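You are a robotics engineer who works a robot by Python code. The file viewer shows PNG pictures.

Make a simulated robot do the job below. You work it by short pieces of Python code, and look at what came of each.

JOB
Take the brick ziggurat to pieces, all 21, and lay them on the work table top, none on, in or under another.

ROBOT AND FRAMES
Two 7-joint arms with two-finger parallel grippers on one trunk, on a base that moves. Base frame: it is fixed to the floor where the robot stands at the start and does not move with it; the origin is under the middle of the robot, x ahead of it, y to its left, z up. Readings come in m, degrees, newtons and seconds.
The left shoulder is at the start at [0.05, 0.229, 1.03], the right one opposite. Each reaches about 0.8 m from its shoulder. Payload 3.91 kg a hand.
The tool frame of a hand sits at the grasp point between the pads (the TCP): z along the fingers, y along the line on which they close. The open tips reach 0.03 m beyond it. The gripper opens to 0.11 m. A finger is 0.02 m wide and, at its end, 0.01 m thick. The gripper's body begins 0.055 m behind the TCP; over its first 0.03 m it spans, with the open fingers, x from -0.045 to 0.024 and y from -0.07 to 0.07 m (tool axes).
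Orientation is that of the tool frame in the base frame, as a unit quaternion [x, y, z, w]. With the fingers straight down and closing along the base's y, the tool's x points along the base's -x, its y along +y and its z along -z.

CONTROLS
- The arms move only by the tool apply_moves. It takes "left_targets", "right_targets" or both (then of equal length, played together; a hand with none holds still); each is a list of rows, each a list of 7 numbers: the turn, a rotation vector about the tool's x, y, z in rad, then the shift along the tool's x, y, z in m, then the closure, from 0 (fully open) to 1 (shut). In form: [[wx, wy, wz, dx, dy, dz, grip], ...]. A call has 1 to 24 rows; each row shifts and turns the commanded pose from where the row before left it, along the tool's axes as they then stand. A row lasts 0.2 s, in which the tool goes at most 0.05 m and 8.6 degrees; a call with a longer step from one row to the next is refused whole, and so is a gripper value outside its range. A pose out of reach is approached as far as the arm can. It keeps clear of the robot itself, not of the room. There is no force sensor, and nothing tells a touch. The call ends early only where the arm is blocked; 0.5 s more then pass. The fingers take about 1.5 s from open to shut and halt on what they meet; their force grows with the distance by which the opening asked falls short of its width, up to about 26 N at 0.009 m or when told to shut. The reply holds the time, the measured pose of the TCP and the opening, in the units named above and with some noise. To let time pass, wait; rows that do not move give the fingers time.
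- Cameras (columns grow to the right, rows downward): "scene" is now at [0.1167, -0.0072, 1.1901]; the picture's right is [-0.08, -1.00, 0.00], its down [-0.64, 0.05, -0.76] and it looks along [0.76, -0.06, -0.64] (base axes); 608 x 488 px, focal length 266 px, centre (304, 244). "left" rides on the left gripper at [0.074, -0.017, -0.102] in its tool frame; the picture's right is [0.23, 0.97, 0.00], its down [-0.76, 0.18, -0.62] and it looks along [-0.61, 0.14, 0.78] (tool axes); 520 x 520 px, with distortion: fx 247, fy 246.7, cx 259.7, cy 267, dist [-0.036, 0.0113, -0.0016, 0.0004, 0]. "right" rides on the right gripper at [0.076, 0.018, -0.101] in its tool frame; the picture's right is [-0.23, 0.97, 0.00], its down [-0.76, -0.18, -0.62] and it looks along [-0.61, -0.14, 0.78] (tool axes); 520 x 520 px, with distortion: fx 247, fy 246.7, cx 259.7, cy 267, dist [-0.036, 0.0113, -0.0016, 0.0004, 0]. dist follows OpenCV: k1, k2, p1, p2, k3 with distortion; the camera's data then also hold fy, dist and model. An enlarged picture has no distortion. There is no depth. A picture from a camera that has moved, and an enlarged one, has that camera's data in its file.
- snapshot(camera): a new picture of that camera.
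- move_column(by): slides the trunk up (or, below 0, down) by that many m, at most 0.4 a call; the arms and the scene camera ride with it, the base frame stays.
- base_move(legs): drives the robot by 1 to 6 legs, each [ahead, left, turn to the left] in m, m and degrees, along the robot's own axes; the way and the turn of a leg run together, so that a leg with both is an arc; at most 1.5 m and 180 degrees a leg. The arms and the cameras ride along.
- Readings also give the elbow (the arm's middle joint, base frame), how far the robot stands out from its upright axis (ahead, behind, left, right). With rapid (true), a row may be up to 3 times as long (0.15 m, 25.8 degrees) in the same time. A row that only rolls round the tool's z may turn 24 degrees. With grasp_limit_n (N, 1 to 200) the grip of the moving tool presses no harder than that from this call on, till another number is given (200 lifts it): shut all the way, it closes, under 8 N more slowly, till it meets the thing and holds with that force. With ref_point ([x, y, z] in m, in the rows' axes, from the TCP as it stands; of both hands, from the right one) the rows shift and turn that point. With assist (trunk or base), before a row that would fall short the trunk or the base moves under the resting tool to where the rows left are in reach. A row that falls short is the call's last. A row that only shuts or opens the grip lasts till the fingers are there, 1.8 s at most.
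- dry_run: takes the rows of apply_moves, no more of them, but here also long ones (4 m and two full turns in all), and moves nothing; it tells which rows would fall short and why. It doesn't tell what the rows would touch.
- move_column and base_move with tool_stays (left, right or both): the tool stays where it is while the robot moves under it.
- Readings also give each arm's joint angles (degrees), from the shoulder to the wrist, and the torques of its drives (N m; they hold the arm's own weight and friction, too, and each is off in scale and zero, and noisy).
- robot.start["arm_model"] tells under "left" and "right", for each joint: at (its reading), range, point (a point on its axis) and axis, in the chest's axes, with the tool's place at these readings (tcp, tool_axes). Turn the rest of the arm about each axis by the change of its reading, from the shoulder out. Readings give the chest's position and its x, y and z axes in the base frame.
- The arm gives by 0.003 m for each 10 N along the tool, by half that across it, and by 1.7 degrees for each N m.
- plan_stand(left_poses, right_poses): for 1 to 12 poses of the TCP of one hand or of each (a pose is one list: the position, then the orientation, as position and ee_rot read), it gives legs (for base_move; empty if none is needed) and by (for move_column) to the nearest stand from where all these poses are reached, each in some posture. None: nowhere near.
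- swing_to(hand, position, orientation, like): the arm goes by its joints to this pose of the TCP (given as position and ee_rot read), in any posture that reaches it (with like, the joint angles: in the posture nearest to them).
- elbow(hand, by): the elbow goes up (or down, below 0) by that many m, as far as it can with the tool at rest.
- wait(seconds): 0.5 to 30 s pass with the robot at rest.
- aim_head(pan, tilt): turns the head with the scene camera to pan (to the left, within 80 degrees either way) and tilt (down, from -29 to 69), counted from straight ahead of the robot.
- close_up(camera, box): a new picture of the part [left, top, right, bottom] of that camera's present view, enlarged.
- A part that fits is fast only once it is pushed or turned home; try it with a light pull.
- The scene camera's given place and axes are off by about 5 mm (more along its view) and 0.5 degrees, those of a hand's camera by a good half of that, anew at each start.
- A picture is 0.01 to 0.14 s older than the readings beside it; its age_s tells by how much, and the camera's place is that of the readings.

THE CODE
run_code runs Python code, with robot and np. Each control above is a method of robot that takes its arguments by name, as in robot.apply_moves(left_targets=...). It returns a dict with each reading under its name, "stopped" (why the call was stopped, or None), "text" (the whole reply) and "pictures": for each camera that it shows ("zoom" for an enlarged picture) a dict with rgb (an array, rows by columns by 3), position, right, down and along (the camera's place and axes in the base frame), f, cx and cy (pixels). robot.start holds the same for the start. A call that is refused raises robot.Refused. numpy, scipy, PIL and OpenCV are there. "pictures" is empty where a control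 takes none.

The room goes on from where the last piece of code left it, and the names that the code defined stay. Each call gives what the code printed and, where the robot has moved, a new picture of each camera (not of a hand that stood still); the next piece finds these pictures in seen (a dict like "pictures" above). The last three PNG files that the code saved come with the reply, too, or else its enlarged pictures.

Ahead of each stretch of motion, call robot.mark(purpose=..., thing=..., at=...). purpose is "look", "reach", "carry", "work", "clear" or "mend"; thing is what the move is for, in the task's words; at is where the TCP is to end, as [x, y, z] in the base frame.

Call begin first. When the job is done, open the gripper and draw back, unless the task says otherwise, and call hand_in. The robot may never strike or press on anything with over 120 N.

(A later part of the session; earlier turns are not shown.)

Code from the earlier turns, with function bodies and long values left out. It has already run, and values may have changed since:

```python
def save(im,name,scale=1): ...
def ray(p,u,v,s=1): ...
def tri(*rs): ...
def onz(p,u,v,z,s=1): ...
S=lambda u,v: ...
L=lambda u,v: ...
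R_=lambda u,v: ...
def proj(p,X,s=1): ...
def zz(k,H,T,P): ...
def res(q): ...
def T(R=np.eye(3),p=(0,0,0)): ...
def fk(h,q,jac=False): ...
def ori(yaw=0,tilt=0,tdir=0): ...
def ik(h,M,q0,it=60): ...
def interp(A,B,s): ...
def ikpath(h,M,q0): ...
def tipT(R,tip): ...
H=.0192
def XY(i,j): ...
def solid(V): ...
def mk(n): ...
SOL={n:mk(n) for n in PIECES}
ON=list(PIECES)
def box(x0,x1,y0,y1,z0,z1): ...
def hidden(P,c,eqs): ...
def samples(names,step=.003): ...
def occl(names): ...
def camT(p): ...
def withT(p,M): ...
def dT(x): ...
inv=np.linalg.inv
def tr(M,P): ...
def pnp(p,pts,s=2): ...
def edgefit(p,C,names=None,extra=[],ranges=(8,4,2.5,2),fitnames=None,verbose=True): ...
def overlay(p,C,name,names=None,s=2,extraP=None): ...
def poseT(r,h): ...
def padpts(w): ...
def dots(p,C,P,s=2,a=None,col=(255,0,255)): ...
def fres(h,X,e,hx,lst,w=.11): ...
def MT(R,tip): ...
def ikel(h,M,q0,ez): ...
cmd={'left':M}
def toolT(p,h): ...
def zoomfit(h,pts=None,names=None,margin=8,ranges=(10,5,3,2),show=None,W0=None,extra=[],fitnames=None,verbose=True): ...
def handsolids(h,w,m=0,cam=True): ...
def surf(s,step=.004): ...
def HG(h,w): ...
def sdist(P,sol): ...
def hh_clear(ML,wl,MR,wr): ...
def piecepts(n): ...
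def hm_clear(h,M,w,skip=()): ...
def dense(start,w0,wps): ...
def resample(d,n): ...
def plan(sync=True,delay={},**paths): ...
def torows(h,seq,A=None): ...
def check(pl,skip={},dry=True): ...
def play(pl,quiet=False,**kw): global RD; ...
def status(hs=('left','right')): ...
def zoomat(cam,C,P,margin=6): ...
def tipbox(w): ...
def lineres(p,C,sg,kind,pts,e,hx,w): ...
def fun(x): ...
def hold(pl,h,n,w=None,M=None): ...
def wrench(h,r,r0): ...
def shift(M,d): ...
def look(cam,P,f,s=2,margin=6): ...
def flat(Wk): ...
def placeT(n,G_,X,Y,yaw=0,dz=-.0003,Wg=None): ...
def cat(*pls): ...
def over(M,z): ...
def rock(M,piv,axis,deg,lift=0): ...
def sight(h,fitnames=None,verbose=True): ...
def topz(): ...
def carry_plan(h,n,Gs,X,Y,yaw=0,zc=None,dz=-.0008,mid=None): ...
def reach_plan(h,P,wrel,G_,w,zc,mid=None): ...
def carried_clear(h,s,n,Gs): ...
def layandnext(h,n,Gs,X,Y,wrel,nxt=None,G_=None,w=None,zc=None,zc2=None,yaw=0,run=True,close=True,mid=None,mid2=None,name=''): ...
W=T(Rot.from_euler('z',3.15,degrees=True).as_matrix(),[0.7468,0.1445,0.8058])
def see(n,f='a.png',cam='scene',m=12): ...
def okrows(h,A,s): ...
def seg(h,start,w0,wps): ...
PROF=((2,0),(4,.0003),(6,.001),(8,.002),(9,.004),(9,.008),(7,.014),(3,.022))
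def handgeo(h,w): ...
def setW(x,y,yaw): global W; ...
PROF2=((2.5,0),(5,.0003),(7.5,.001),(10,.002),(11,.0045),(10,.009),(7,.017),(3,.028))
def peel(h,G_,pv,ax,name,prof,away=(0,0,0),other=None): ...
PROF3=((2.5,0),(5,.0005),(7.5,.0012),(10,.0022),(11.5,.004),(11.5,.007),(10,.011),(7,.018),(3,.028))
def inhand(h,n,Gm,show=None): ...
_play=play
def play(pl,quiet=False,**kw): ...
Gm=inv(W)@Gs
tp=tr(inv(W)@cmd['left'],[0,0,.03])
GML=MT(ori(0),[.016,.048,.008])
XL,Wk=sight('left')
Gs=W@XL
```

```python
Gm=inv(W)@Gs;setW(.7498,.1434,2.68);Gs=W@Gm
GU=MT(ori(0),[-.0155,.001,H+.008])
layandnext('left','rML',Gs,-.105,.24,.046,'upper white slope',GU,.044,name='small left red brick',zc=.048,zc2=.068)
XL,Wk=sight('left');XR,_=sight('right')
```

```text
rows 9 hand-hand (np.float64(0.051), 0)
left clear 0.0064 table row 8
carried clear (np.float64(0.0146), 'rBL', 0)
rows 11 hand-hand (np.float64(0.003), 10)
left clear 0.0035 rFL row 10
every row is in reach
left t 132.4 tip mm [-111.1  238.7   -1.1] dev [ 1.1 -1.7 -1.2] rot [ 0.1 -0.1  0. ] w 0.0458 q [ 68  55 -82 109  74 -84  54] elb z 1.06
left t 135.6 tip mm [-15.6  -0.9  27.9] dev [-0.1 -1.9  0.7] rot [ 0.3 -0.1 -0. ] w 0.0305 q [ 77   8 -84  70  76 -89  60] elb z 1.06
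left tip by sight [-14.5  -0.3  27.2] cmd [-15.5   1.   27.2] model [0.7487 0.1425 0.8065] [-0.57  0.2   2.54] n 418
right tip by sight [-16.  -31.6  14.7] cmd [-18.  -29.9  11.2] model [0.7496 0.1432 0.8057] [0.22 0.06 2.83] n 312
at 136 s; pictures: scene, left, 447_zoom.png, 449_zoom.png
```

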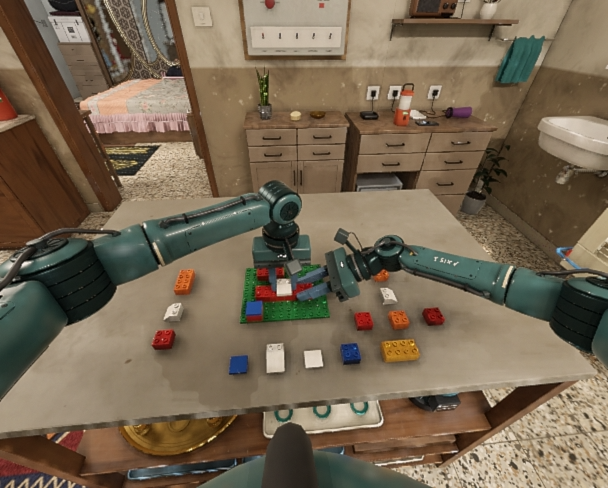

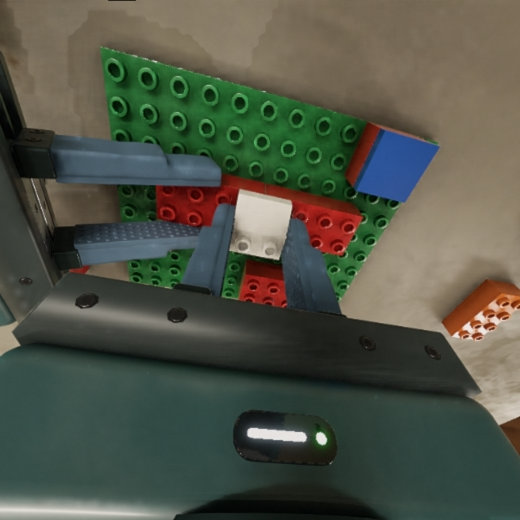

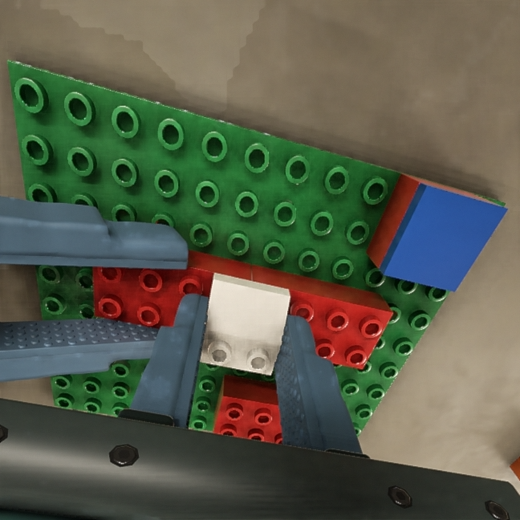

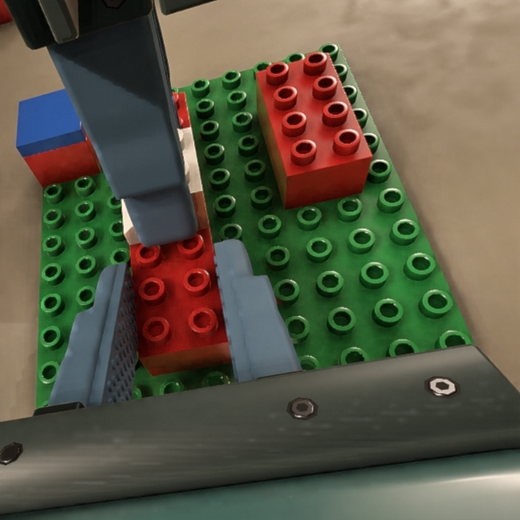

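```python
Gs=W@XL
peel('left',GU,[0,.016,H],[-1,0,0],'upper white slope',PROF2[:-1]+((4,.025),),away=(0,.006,0))
ON.remove('sU');XR,Wk=sight('right');sight('left');look('right',SOL['sU']['V']+[0,0,.01],'a.png',margin=40);
```

```text
left t 137.7 tip mm [-13.    6.3  52.6] dev [ 2.5 -0.4 -0.7] rot [ 0.5 -0.2  0. ] w 0.0305 q [ 78  12 -81  73  78 -90  59] elb z 1.07
right tip by sight [-16.1 -31.5  14.7] cmd [-18.  -29.9  11.2] model [0.7499 0.1449 0.8071] [0.16 0.   2.8 ] n 333
left tip by sight [-12.8   4.7  52.2] cmd [-15.5   6.7  53.2] model [0.7493 0.1445 0.8062] [-0.39  0.2   2.55] n 446
at 138 s; pictures: scene, left, a.png
```

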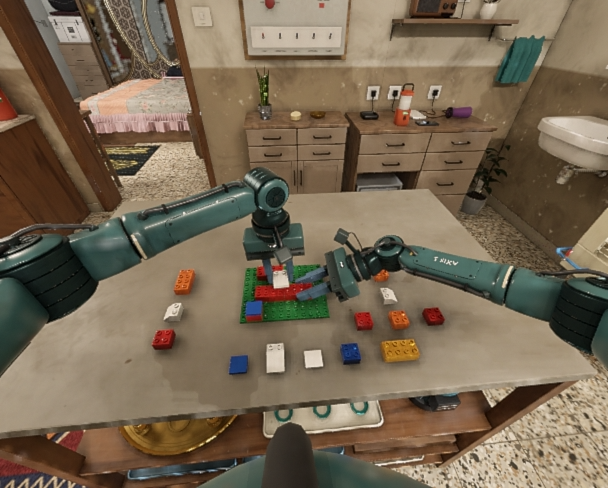

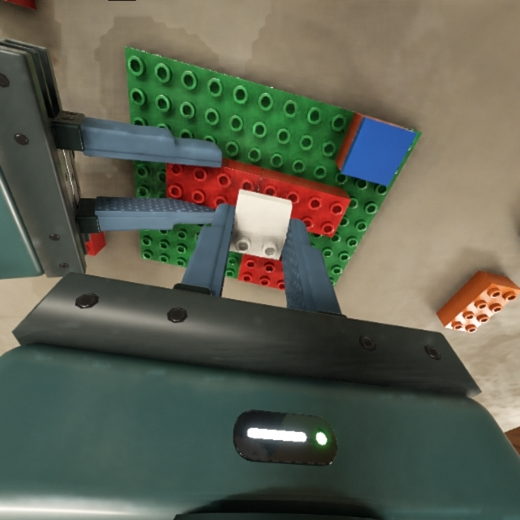

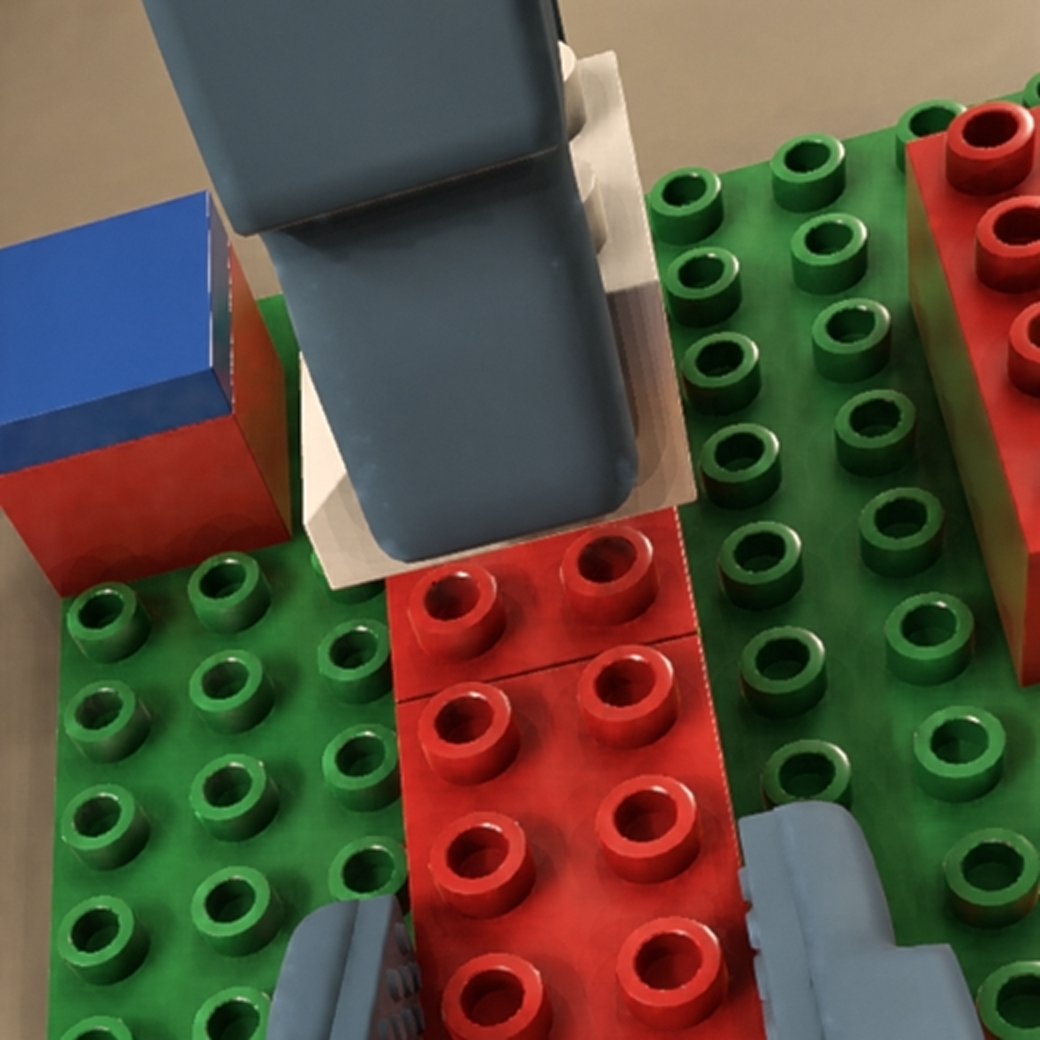

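```python
Gm=inv(W)@Gs;setW(.7495,.1437,2.72);Gs=W@Gm
cmd['left']=shift(cmd['left'],[.001,-.0012,-.0005])
GTL=MT(ori(0),[-.064,.064,H+.0018])
layandnext('left','sU',Gs,-.10,.17,.046,'left blue tile',GTL,.044,name='upper white slope',zc=.06,zc2=.055,close=False)
XL,Wk=sight('left');XR,_=sight('right');look('right',SOL['tiL']['V'],'a.png',margin=25);
```

```text
rows 9 hand-hand (np.float64(0.0331), 0)
left clear 0.0067 table row 8
carried clear (np.float64(0.0224), 'tiL', 0)
rows 8 hand-hand (np.float64(0.0429), 7)
left clear 0.0061 tiL row 6
every row is in reach
left t 140.0 tip mm [-103.8  170.8    0.6] dev [ 0.7  1.1 -0.2] rot [ 0.2 -0.2  0. ] w 0.0456 q [ 70  44 -84 106  72 -87  63] elb z 1.05
left t 141.9 tip mm [-65.8  64.6  20.9] dev [-1.8  0.6 -0.1] rot [ 0.3 -0.  -0.1] w 0.0434 q [ 73  24 -83  91  75 -90  66] elb z 1.05
left tip by sight [-64.9  64.8  21.4] cmd [-64.  64.  21.] model [0.7483 0.1433 0.805 ] [-0.28  0.52  2.68] n 288
right tip by sight [-16.1 -31.3  14.6] cmd [-17.7 -30.2  11.2] model [0.7498 0.1445 0.8072] [ 0.27 -0.01  2.91] n 361
at 142 s; pictures: scene, left, a.png
```

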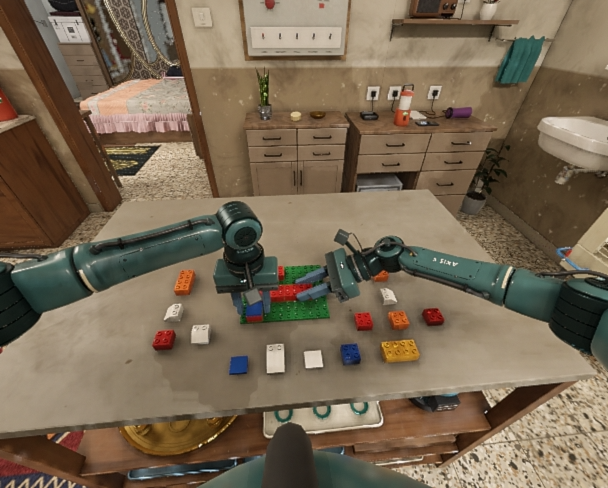

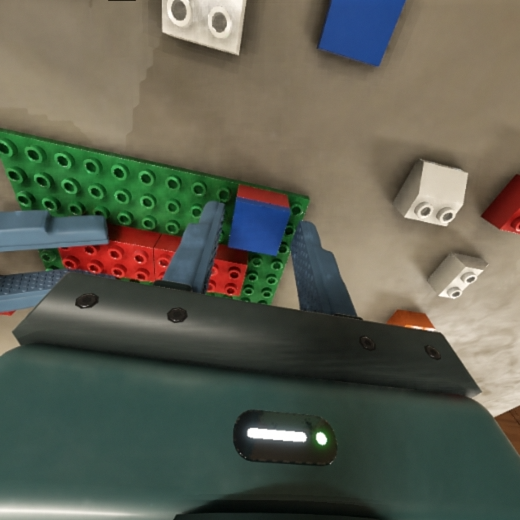

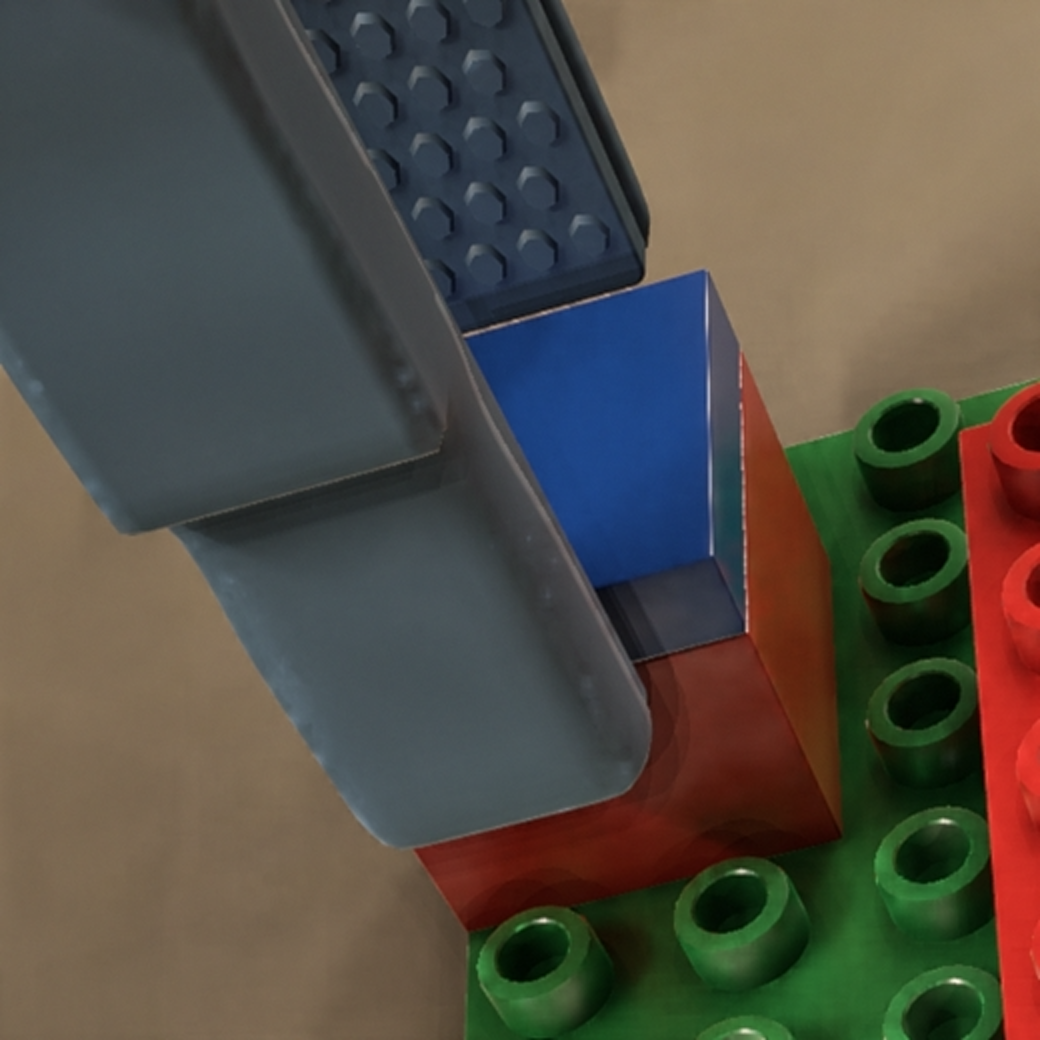

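```python
GTL=shift(GTL,[0,-.0008,0])
robot.mark(purpose="reach",thing='left blue tile',at=GTL[:3,3].tolist())
play({'left':[(GTL,.04),(GTL,0)]});XL,Wk=sight('left');Gs=W@XL
if H+.0005<tr(XL,[0,0,.03])[2]<H+.003:
    robot.mark(purpose="work",thing='left blue tile',at=shift(GTL,[0,0,.003])[:3,3].tolist())
    play({'left':[(shift(rock(GTL,[0,.08,H],[-1,0,0],a,l),[0,-b,0]),0) for a,l,b in ((2,0,.0003),(4,.0002,.0006),(6,.0005,.0008),(8,.001,.0008))]})
look('right',np.vstack([SOL['tiL']['V'],SOL['twL']['V']]),'a.png',margin=15);look('left',np.vstack([SOL['tiL']['V'],SOL['twL']['V']]),'b.png',margin=15);
```

```text
left t 142.7 tip mm [-66.   64.4  21.3] dev [-2.   1.2  0.3] rot [ 0.3 -0.1 -0.1] w 0.0309 q [ 73  24 -83  91  75 -90  66] elb z 1.05
left tip by sight [-65.3  64.1  20.2] cmd [-64.   63.2  21. ] model [0.7485 0.1438 0.8067] [-0.3   0.47  2.67] n 244
left t 143.8 tip mm [-65.6  63.2  24.9] dev [-1.6  0.3  0.6] rot [ 0.5  0.1 -0.2] w 0.0308 q [ 71  28 -80  94  77 -85  63] elb z 1.04
at 144 s; pictures: scene, left, a.png, b.png
```

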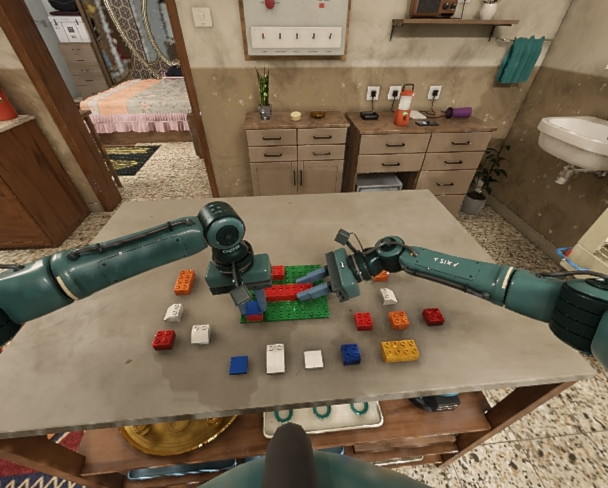

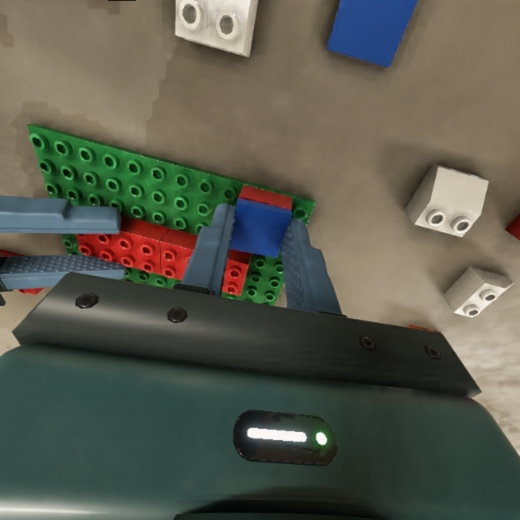

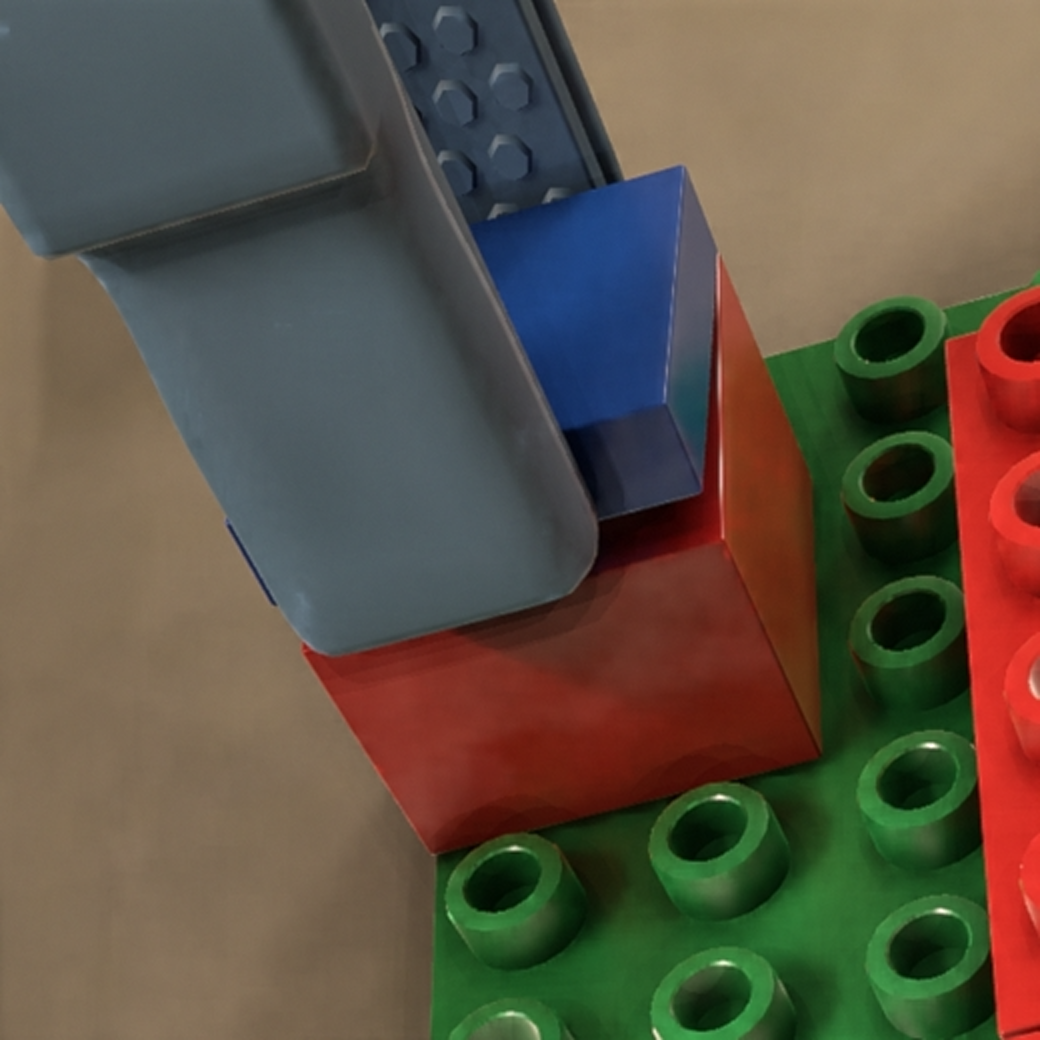

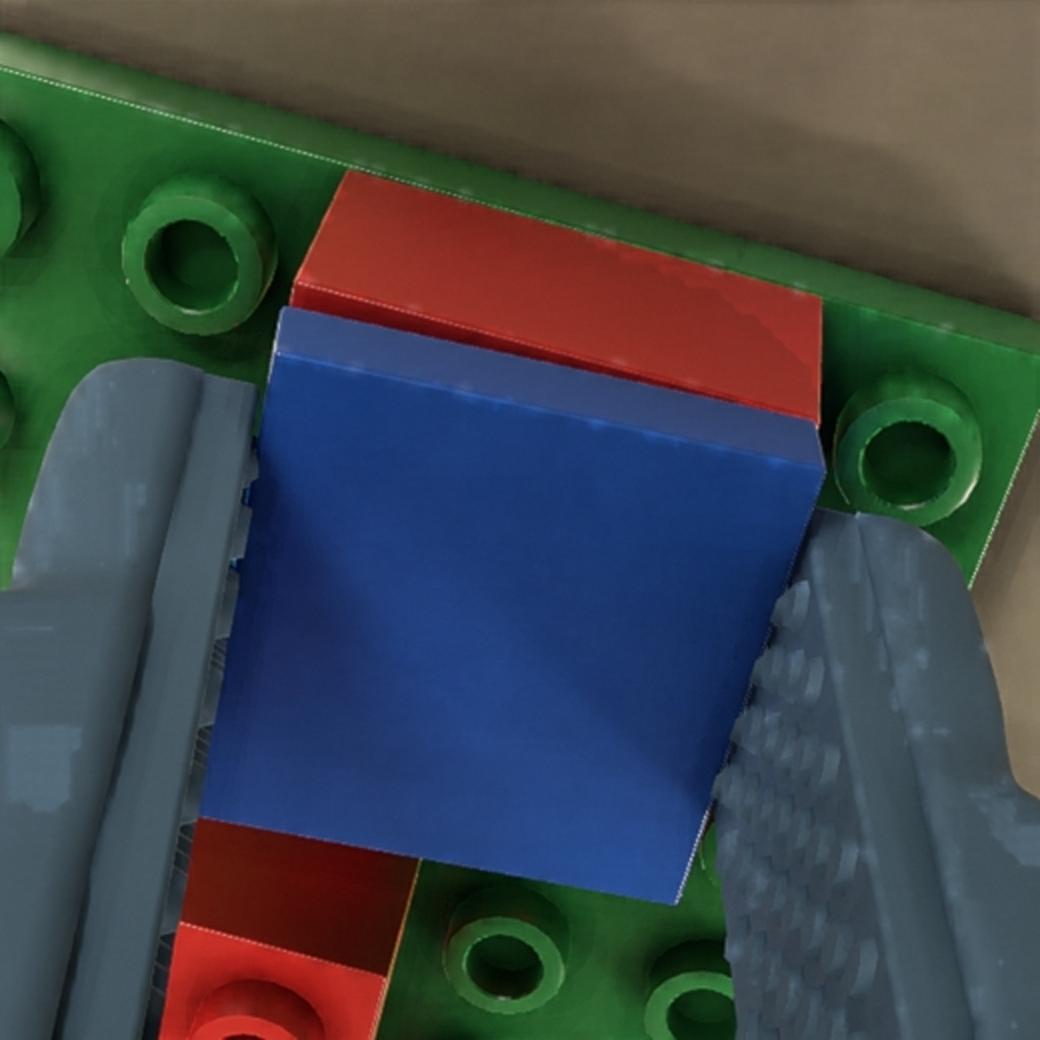

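```python
peel('left',shift(GTL,[0,-.0005,0]),[0,.08,H],[-1,0,0],'left blue tile',((10.5,.002),(12,.0045),(11,.009),(7,.016),(3,.024)))
ON.remove('tiL');XR,Wk=sight('right');sight('left');look('right',np.vstack([SOL['tiL']['V']+[0,0,.025],SOL['twL']['V']]),'a.png',margin=15);
```

```text
left t 145.3 tip mm [-64.7  62.7  47.3] dev [-0.7 -0.1  1.4] rot [ 0.3 -0.2 -0.2] w 0.0308 q [ 74  26 -80  94  77 -91  66] elb z 1.06
right tip by sight [-16.1 -31.4  14.3] cmd [-17.7 -30.2  11.2] model [0.7497 0.1445 0.8072] [0.15 0.04 2.78] n 355
left tip by sight [-64.7  63.   46.9] cmd [-64.   62.8  45.9] model [0.7496 0.143  0.8069] [-0.17 -0.4   2.47] n 266
at 145 s; pictures: scene, left, a.png
```

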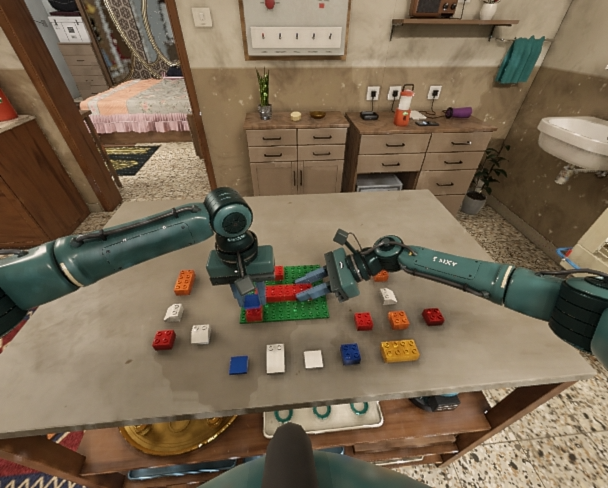

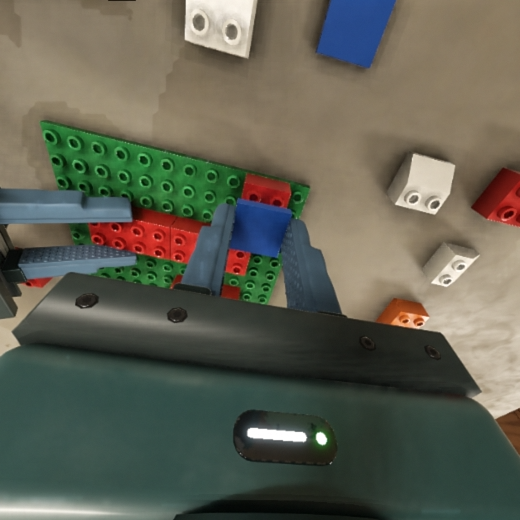

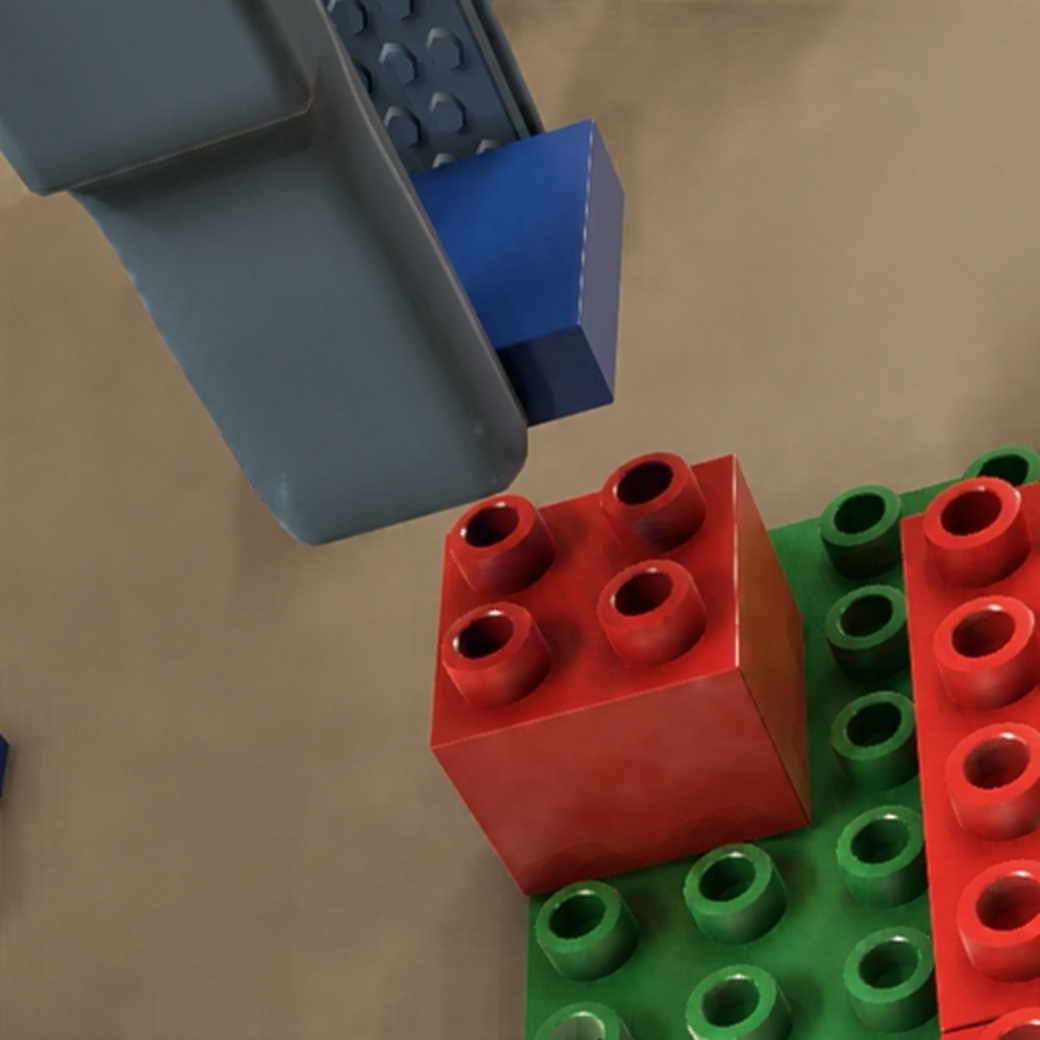

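```python
Gm=inv(W)@Gs;setW(.7494,.1438,2.7);Gs=W@Gm
GWL=MT(ori(0),[-.0635,.0638,.008])
layandnext('left','tiL',Gs,-.165,.16,.046,'left tower brick',GWL,.046,name='left blue tile',zc=.05,zc2=.05)
XL,Wk=sight('left');XR,_=sight('right')
```

```text
rows 8 hand-hand (np.float64(0.0599), 0)
left clear -0.0001 table row 7
carried clear (np.float64(0.0244), 'twL', 0)
rows 9 hand-hand (np.float64(0.0385), 8)
left clear 0.0035 plate row 8
every row is in reach
left t 147.3 tip mm [-172.8  160.    -4.9] dev [-0.6  0.8  1.2] rot [ 0.2 -0.  -0.2] w 0.0455 q [ 68  48 -87 122  69 -87  74] elb z 1.05
left t 150.2 tip mm [-63.3  64.    8.5] dev [0.2 0.2 0.5] rot [ 0.3 -0.2 -0.1] w 0.0307 q [ 73  24 -84  90  74 -89  66] elb z 1.04
left tip by sight [-63.5  64.3   8.9] cmd [-63.5  63.8   8. ] model [0.7496 0.1434 0.8066] [-0.03 -1.06  2.54] n 201
right tip by sight [-16.  -31.3  14.4] cmd [-17.6 -30.3  11.2] model [0.7495 0.1453 0.8063] [0.09 0.08 2.71] n 331
at 150 s; pictures: scene, left, 503_zoom.png, 505_zoom.png
```

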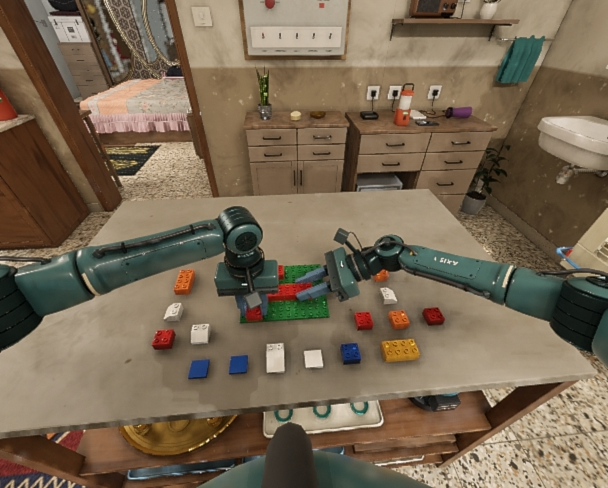

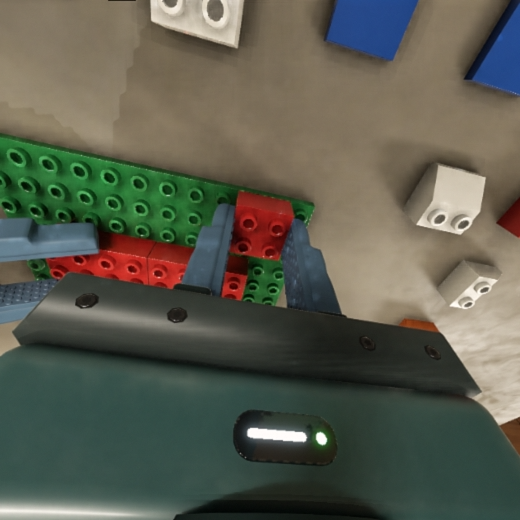

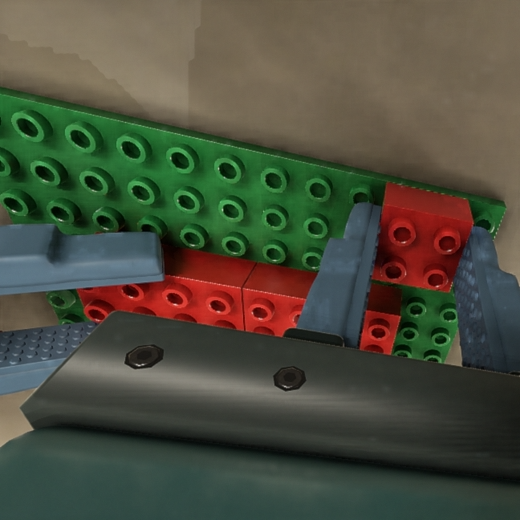

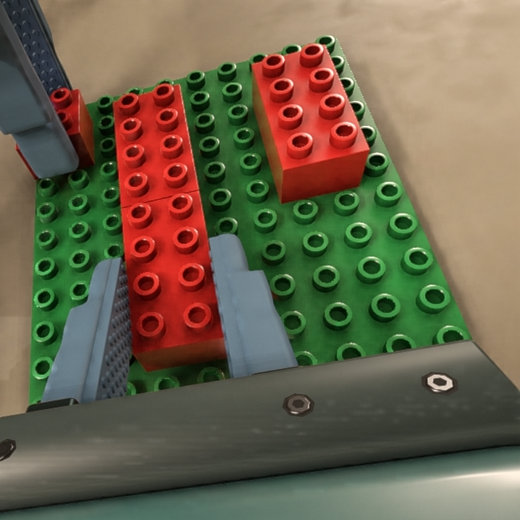

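```python
Gs=MT(ori(0),tr(XL,[0,0,.03])-[0,0,.0005])
peel('left',GWL,[0,.08,0],[-1,0,0],'left tower brick',PROF2)
ON.remove('twL');XR,Wk=sight('right');sight('left');look('right',np.vstack([SOL['twL']['V']+[0,0,.025],SOL['twL']['V']]),'a.png',margin=15);
```

```text
left t 152.2 tip mm [-62.7  62.9  38. ] dev [ 0.8 -1.4  1.1] rot [ 0.4 -0.3 -0.1] w 0.0307 q [ 74  26 -82  93  77 -89  66] elb z 1.06
right tip by sight [-16.  -31.4  14.2] cmd [-17.6 -30.3  11.2] model [0.7485 0.1448 0.8064] [ 0.25 -0.06  2.79] n 285
left tip by sight [-62.3  63.1  36.6] cmd [-63.5  64.2  36.8] model [0.7494 0.1434 0.8082] [ 0.03 -0.98  2.48] n 227
at 152 s; pictures: scene, left, a.png
```

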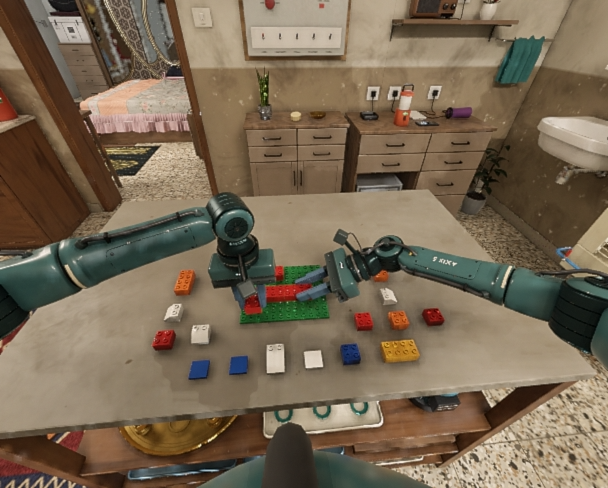

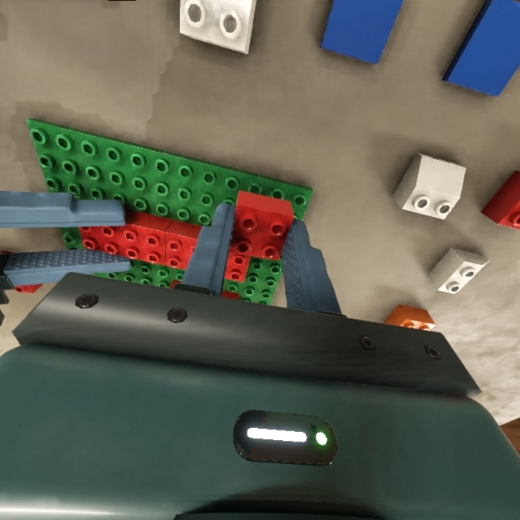

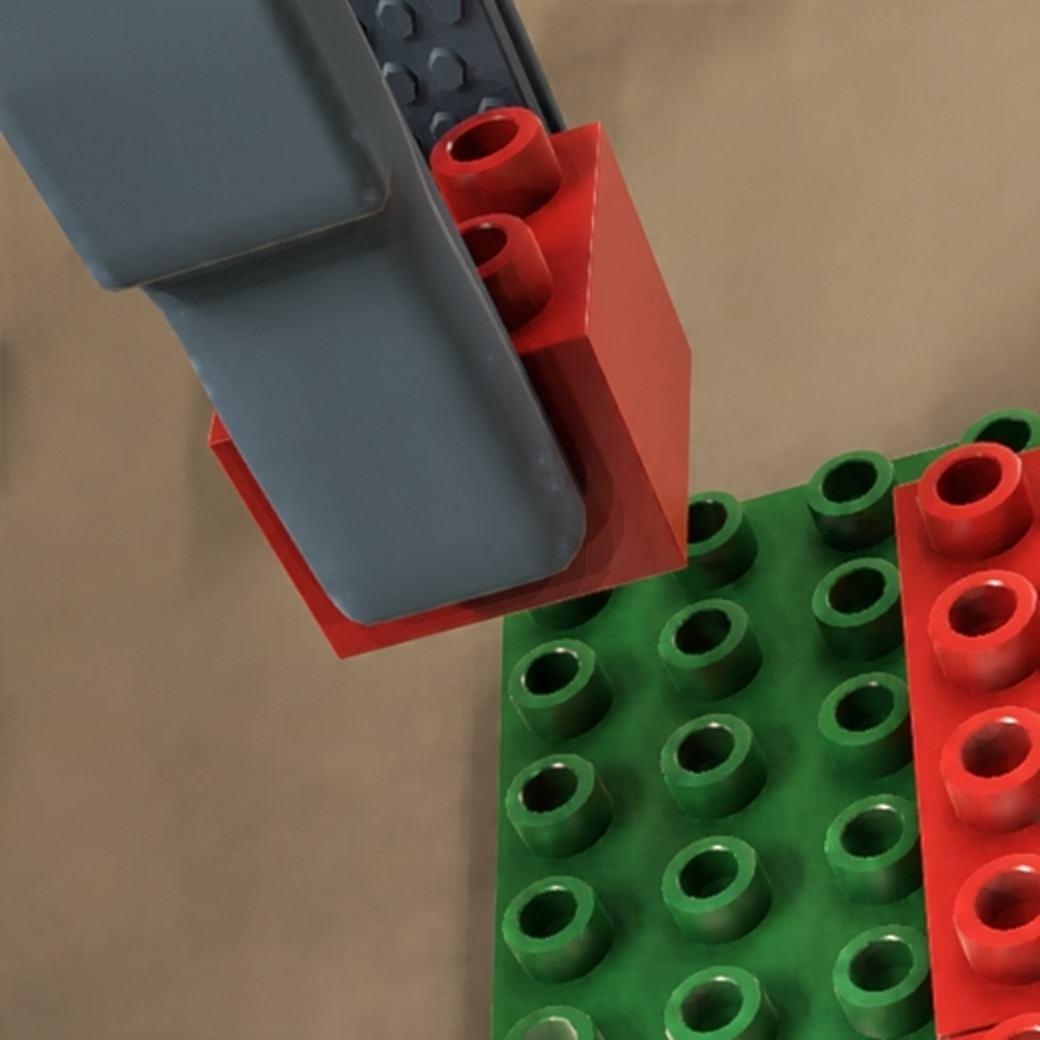

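```python
GBL=MT(ori(0),[.048,.032,.0085])
layandnext('left','twL',Gs,-.165,.23,.046,'back left red brick',GBL,.079,name='left tower brick',zc=.045,zc2=.052)
XL,Wk=sight('left');XR,_=sight('right')
```

```text
rows 9 hand-hand (np.float64(0.0557), 0)
left clear 0.0076 table row 8
carried clear (np.float64(0.0183), 'sU', 2)
rows 12 hand-hand (np.float64(0.0246), 10)
left clear 0.004 plate row 11
every row is in reach
left t 154.7 tip mm [-172.6  230.7    2.8] dev [-1.4  1.3  1.5] rot [ 0.3 -0.1 -0.1] w 0.0455 q [ 66  61 -84 122  72 -84  62] elb z 1.06
left t 158.5 tip mm [48.5 32.6  9.8] dev [0.5 0.6 1.3] rot [ 0.2 -0.1  0.1] w 0.0626 q [ 77   4 -83  49  76 -86  44] elb z 1.06
left tip by sight [49.  32.1  8.3] cmd [48.  32.   8.5] model [0.7488 0.1442 0.8078] [-0.39  0.29  2.69] n 214
right tip by sight [-16.  -31.1  14.4] cmd [-17.6 -30.3  11.2] model [0.7505 0.1437 0.8068] [ 0.12 -0.14  2.88] n 255
at 159 s; pictures: scene, left, 523_zoom.png, 525_zoom.png
```

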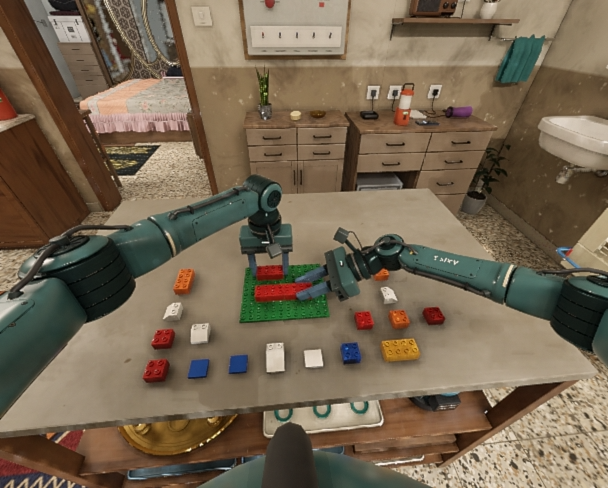

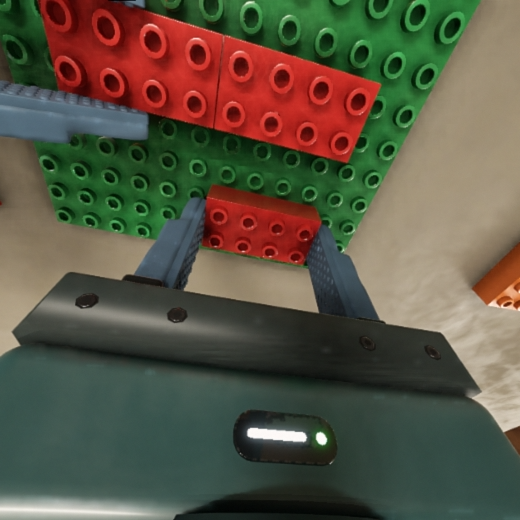

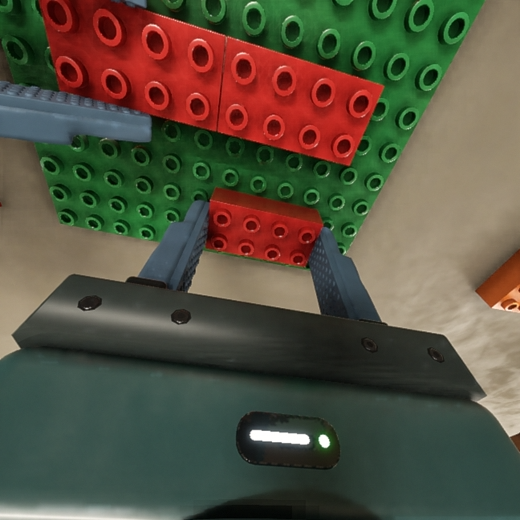

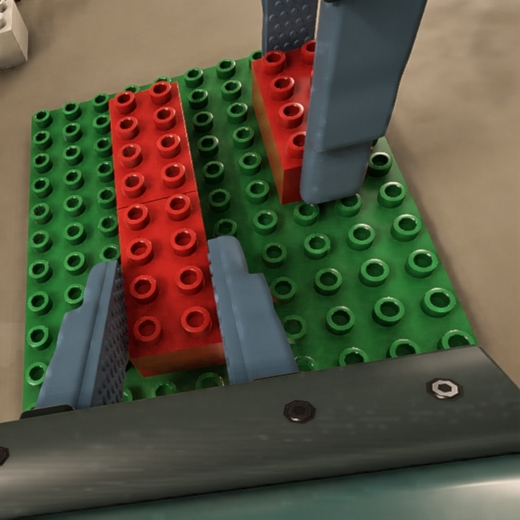

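```python
Gs=W@XL
peel('left',GBL,[0,.064,0],[-1,0,0],'back left red brick',PROF)
ON.remove('rBL');XR,Wk=sight('right');sight('left');look('right',np.vstack([SOL['rBL']['V']+[0,0,.025],SOL['rBL']['V']]),'a.png',margin=15);
```

```text
left t 160.6 tip mm [47.  32.3 32.1] dev [-1.  -0.2 -0.1] rot [ 0.2  0.1 -0. ] w 0.0626 q [ 78   7 -80  52  77 -87  44] elb z 1.07
right tip by sight [-16.  -31.2  14.2] cmd [-17.6 -30.3  11.2] model [0.7492 0.145  0.8058] [ 0.07 -0.04  2.75] n 208
left tip by sight [47.9 32.  32. ] cmd [48.  32.5 32.2] model [0.7483 0.1437 0.8065] [-0.48  0.43  2.68] n 168
at 161 s; pictures: scene, left, a.png
```

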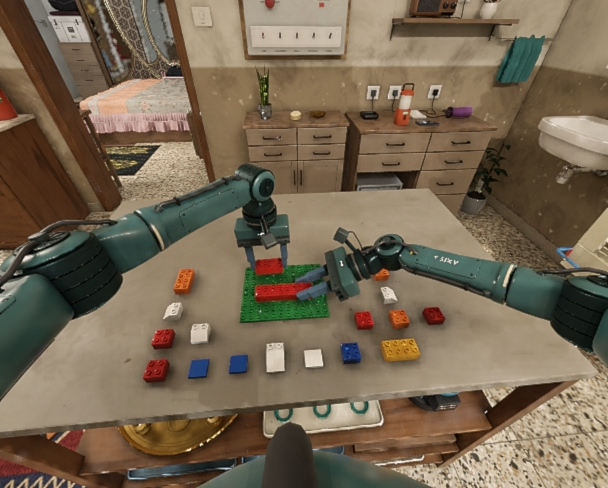

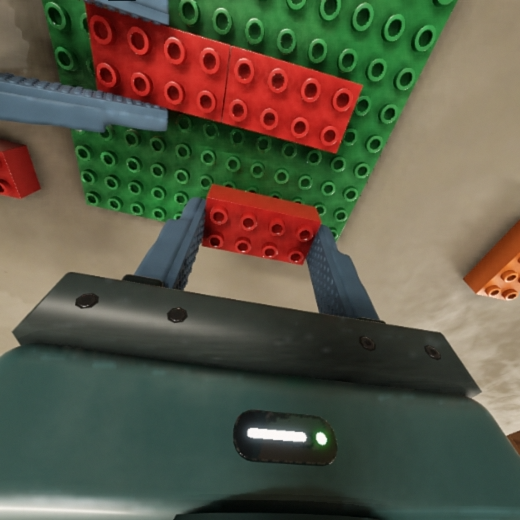

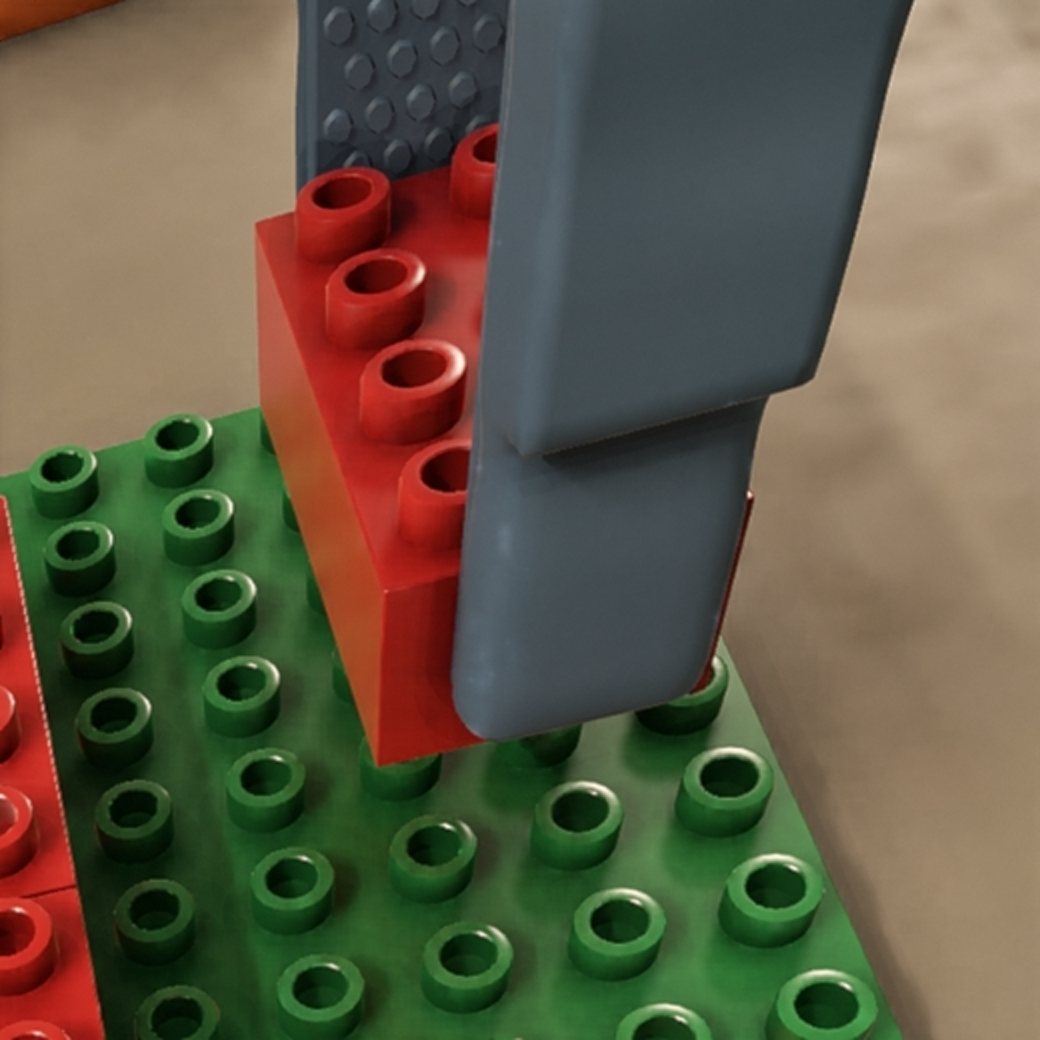

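```python
GFL=MT(ori(90,10,90),[-.016,.032,.009])
layandnext('left','rBL',Gs,.05,.165,.078,'front left red brick',GFL,.047,name='back left red brick',zc=.042,zc2=.05,yaw=90)
XL,Wk=sight('left');XR,_=sight('right')
```

```text
rows 16 hand-hand (np.float64(0.031), 0)
left clear 0.007 table row 15
carried clear (np.float64(0.0207), 'plate', 0)
rows 8 hand-hand (np.float64(0.0368), 5)
left clear 0.0025 plate row 7
every row is in reach
left t 164.3 tip mm [ 41.4 167.1   2.1] dev [-2.5 -0.6  1. ] rot [ 0.1 -0.2 -0.1] w 0.0776 q [ 73  24 -78  64  74 -88 128] elb z 1.04
left t 167.0 tip mm [-17.3  33.4   9.4] dev [-1.3  1.4  0.4] rot [ 0.2 -0.1 -0. ] w 0.0305 q [ 69  19 -76  78  74 -84 145] elb z 1.03
left tip by sight [-16.1  33.5   8.6] cmd [-16.  32.   9.] model [0.7483 0.1436 0.8069] [-0.35 -0.16  2.73] n 151
right tip by sight [-16.  -31.3  14.3] cmd [-17.6 -30.3  11.2] model [0.7489 0.1447 0.8057] [ 0.03 -0.02  2.88] n 183
at 167 s; pictures: scene, left, 543_zoom.png, 545_zoom.png
```

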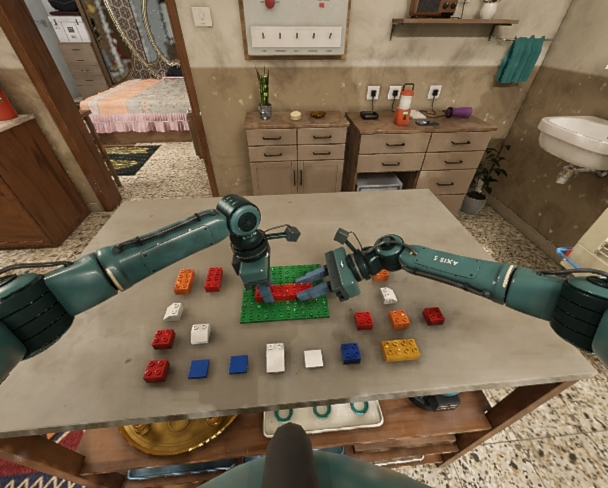

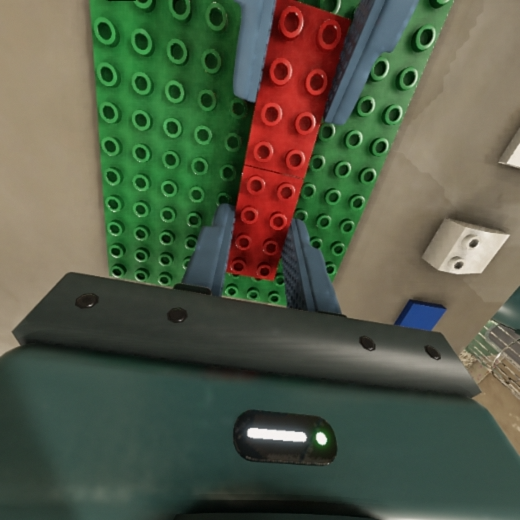

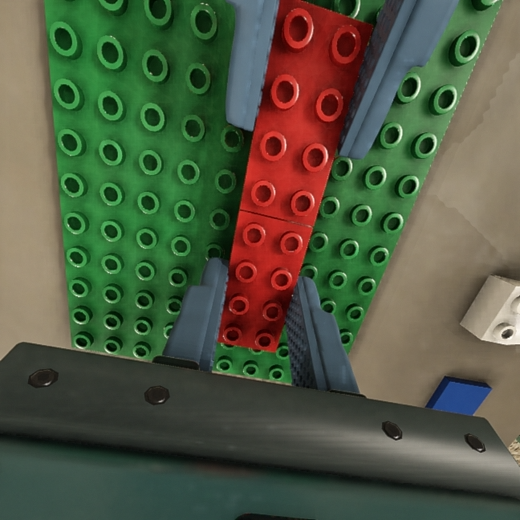

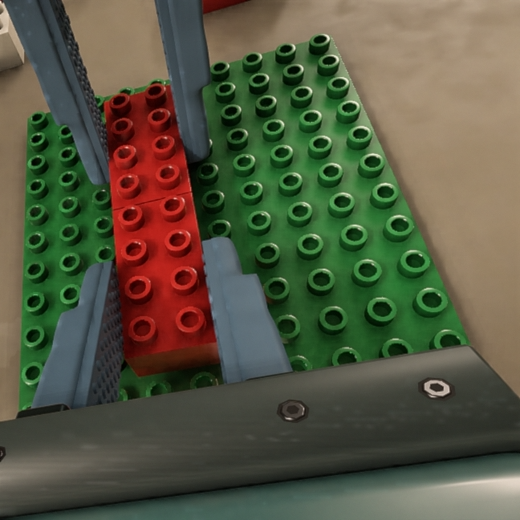

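```python
Gs=W@XL
peel('left',shift(GFL,[0,.0005,0]),[0,0,0],[0,1,0],'front left red brick',PROF3,away=(0,.006,0),other=('right',shift(cmd['right'],[0,0,-.0008])))
ON.remove('rFL');XR,Wk=sight('right');sight('left');look('scene',SOL['plate']['V'],'a.png');
```

```text
left t 169.4 tip mm [-16.   37.7  37.9] dev [-0.5 -0.8  0.1] rot [ 0.1 -0.1 -0.2] w 0.0305 q [ 71  19 -73  76  78 -89 144] elb z 1.04
right t 169.4 tip mm [-15.5 -28.9  14. ] dev [2.1 1.4 3.6] rot [-0.3 -0.1 -0.1] w 0.0309 q [ 63  35 -84  74 -42  47 -86] elb z 1.01
right tip by sight [-16.  -31.4  14.2] cmd [-17.6 -30.3  10.4] model [0.7497 0.1464 0.8056] [ 0.02 -0.03  2.79] n 145
left tip by sight [-15.5  38.1  36.3] cmd [-15.5  38.5  37.8] model [0.7492 0.1432 0.8077] [-0.27 -0.6   2.6 ] n 156
at 169 s; pictures: scene, left, a.png
```

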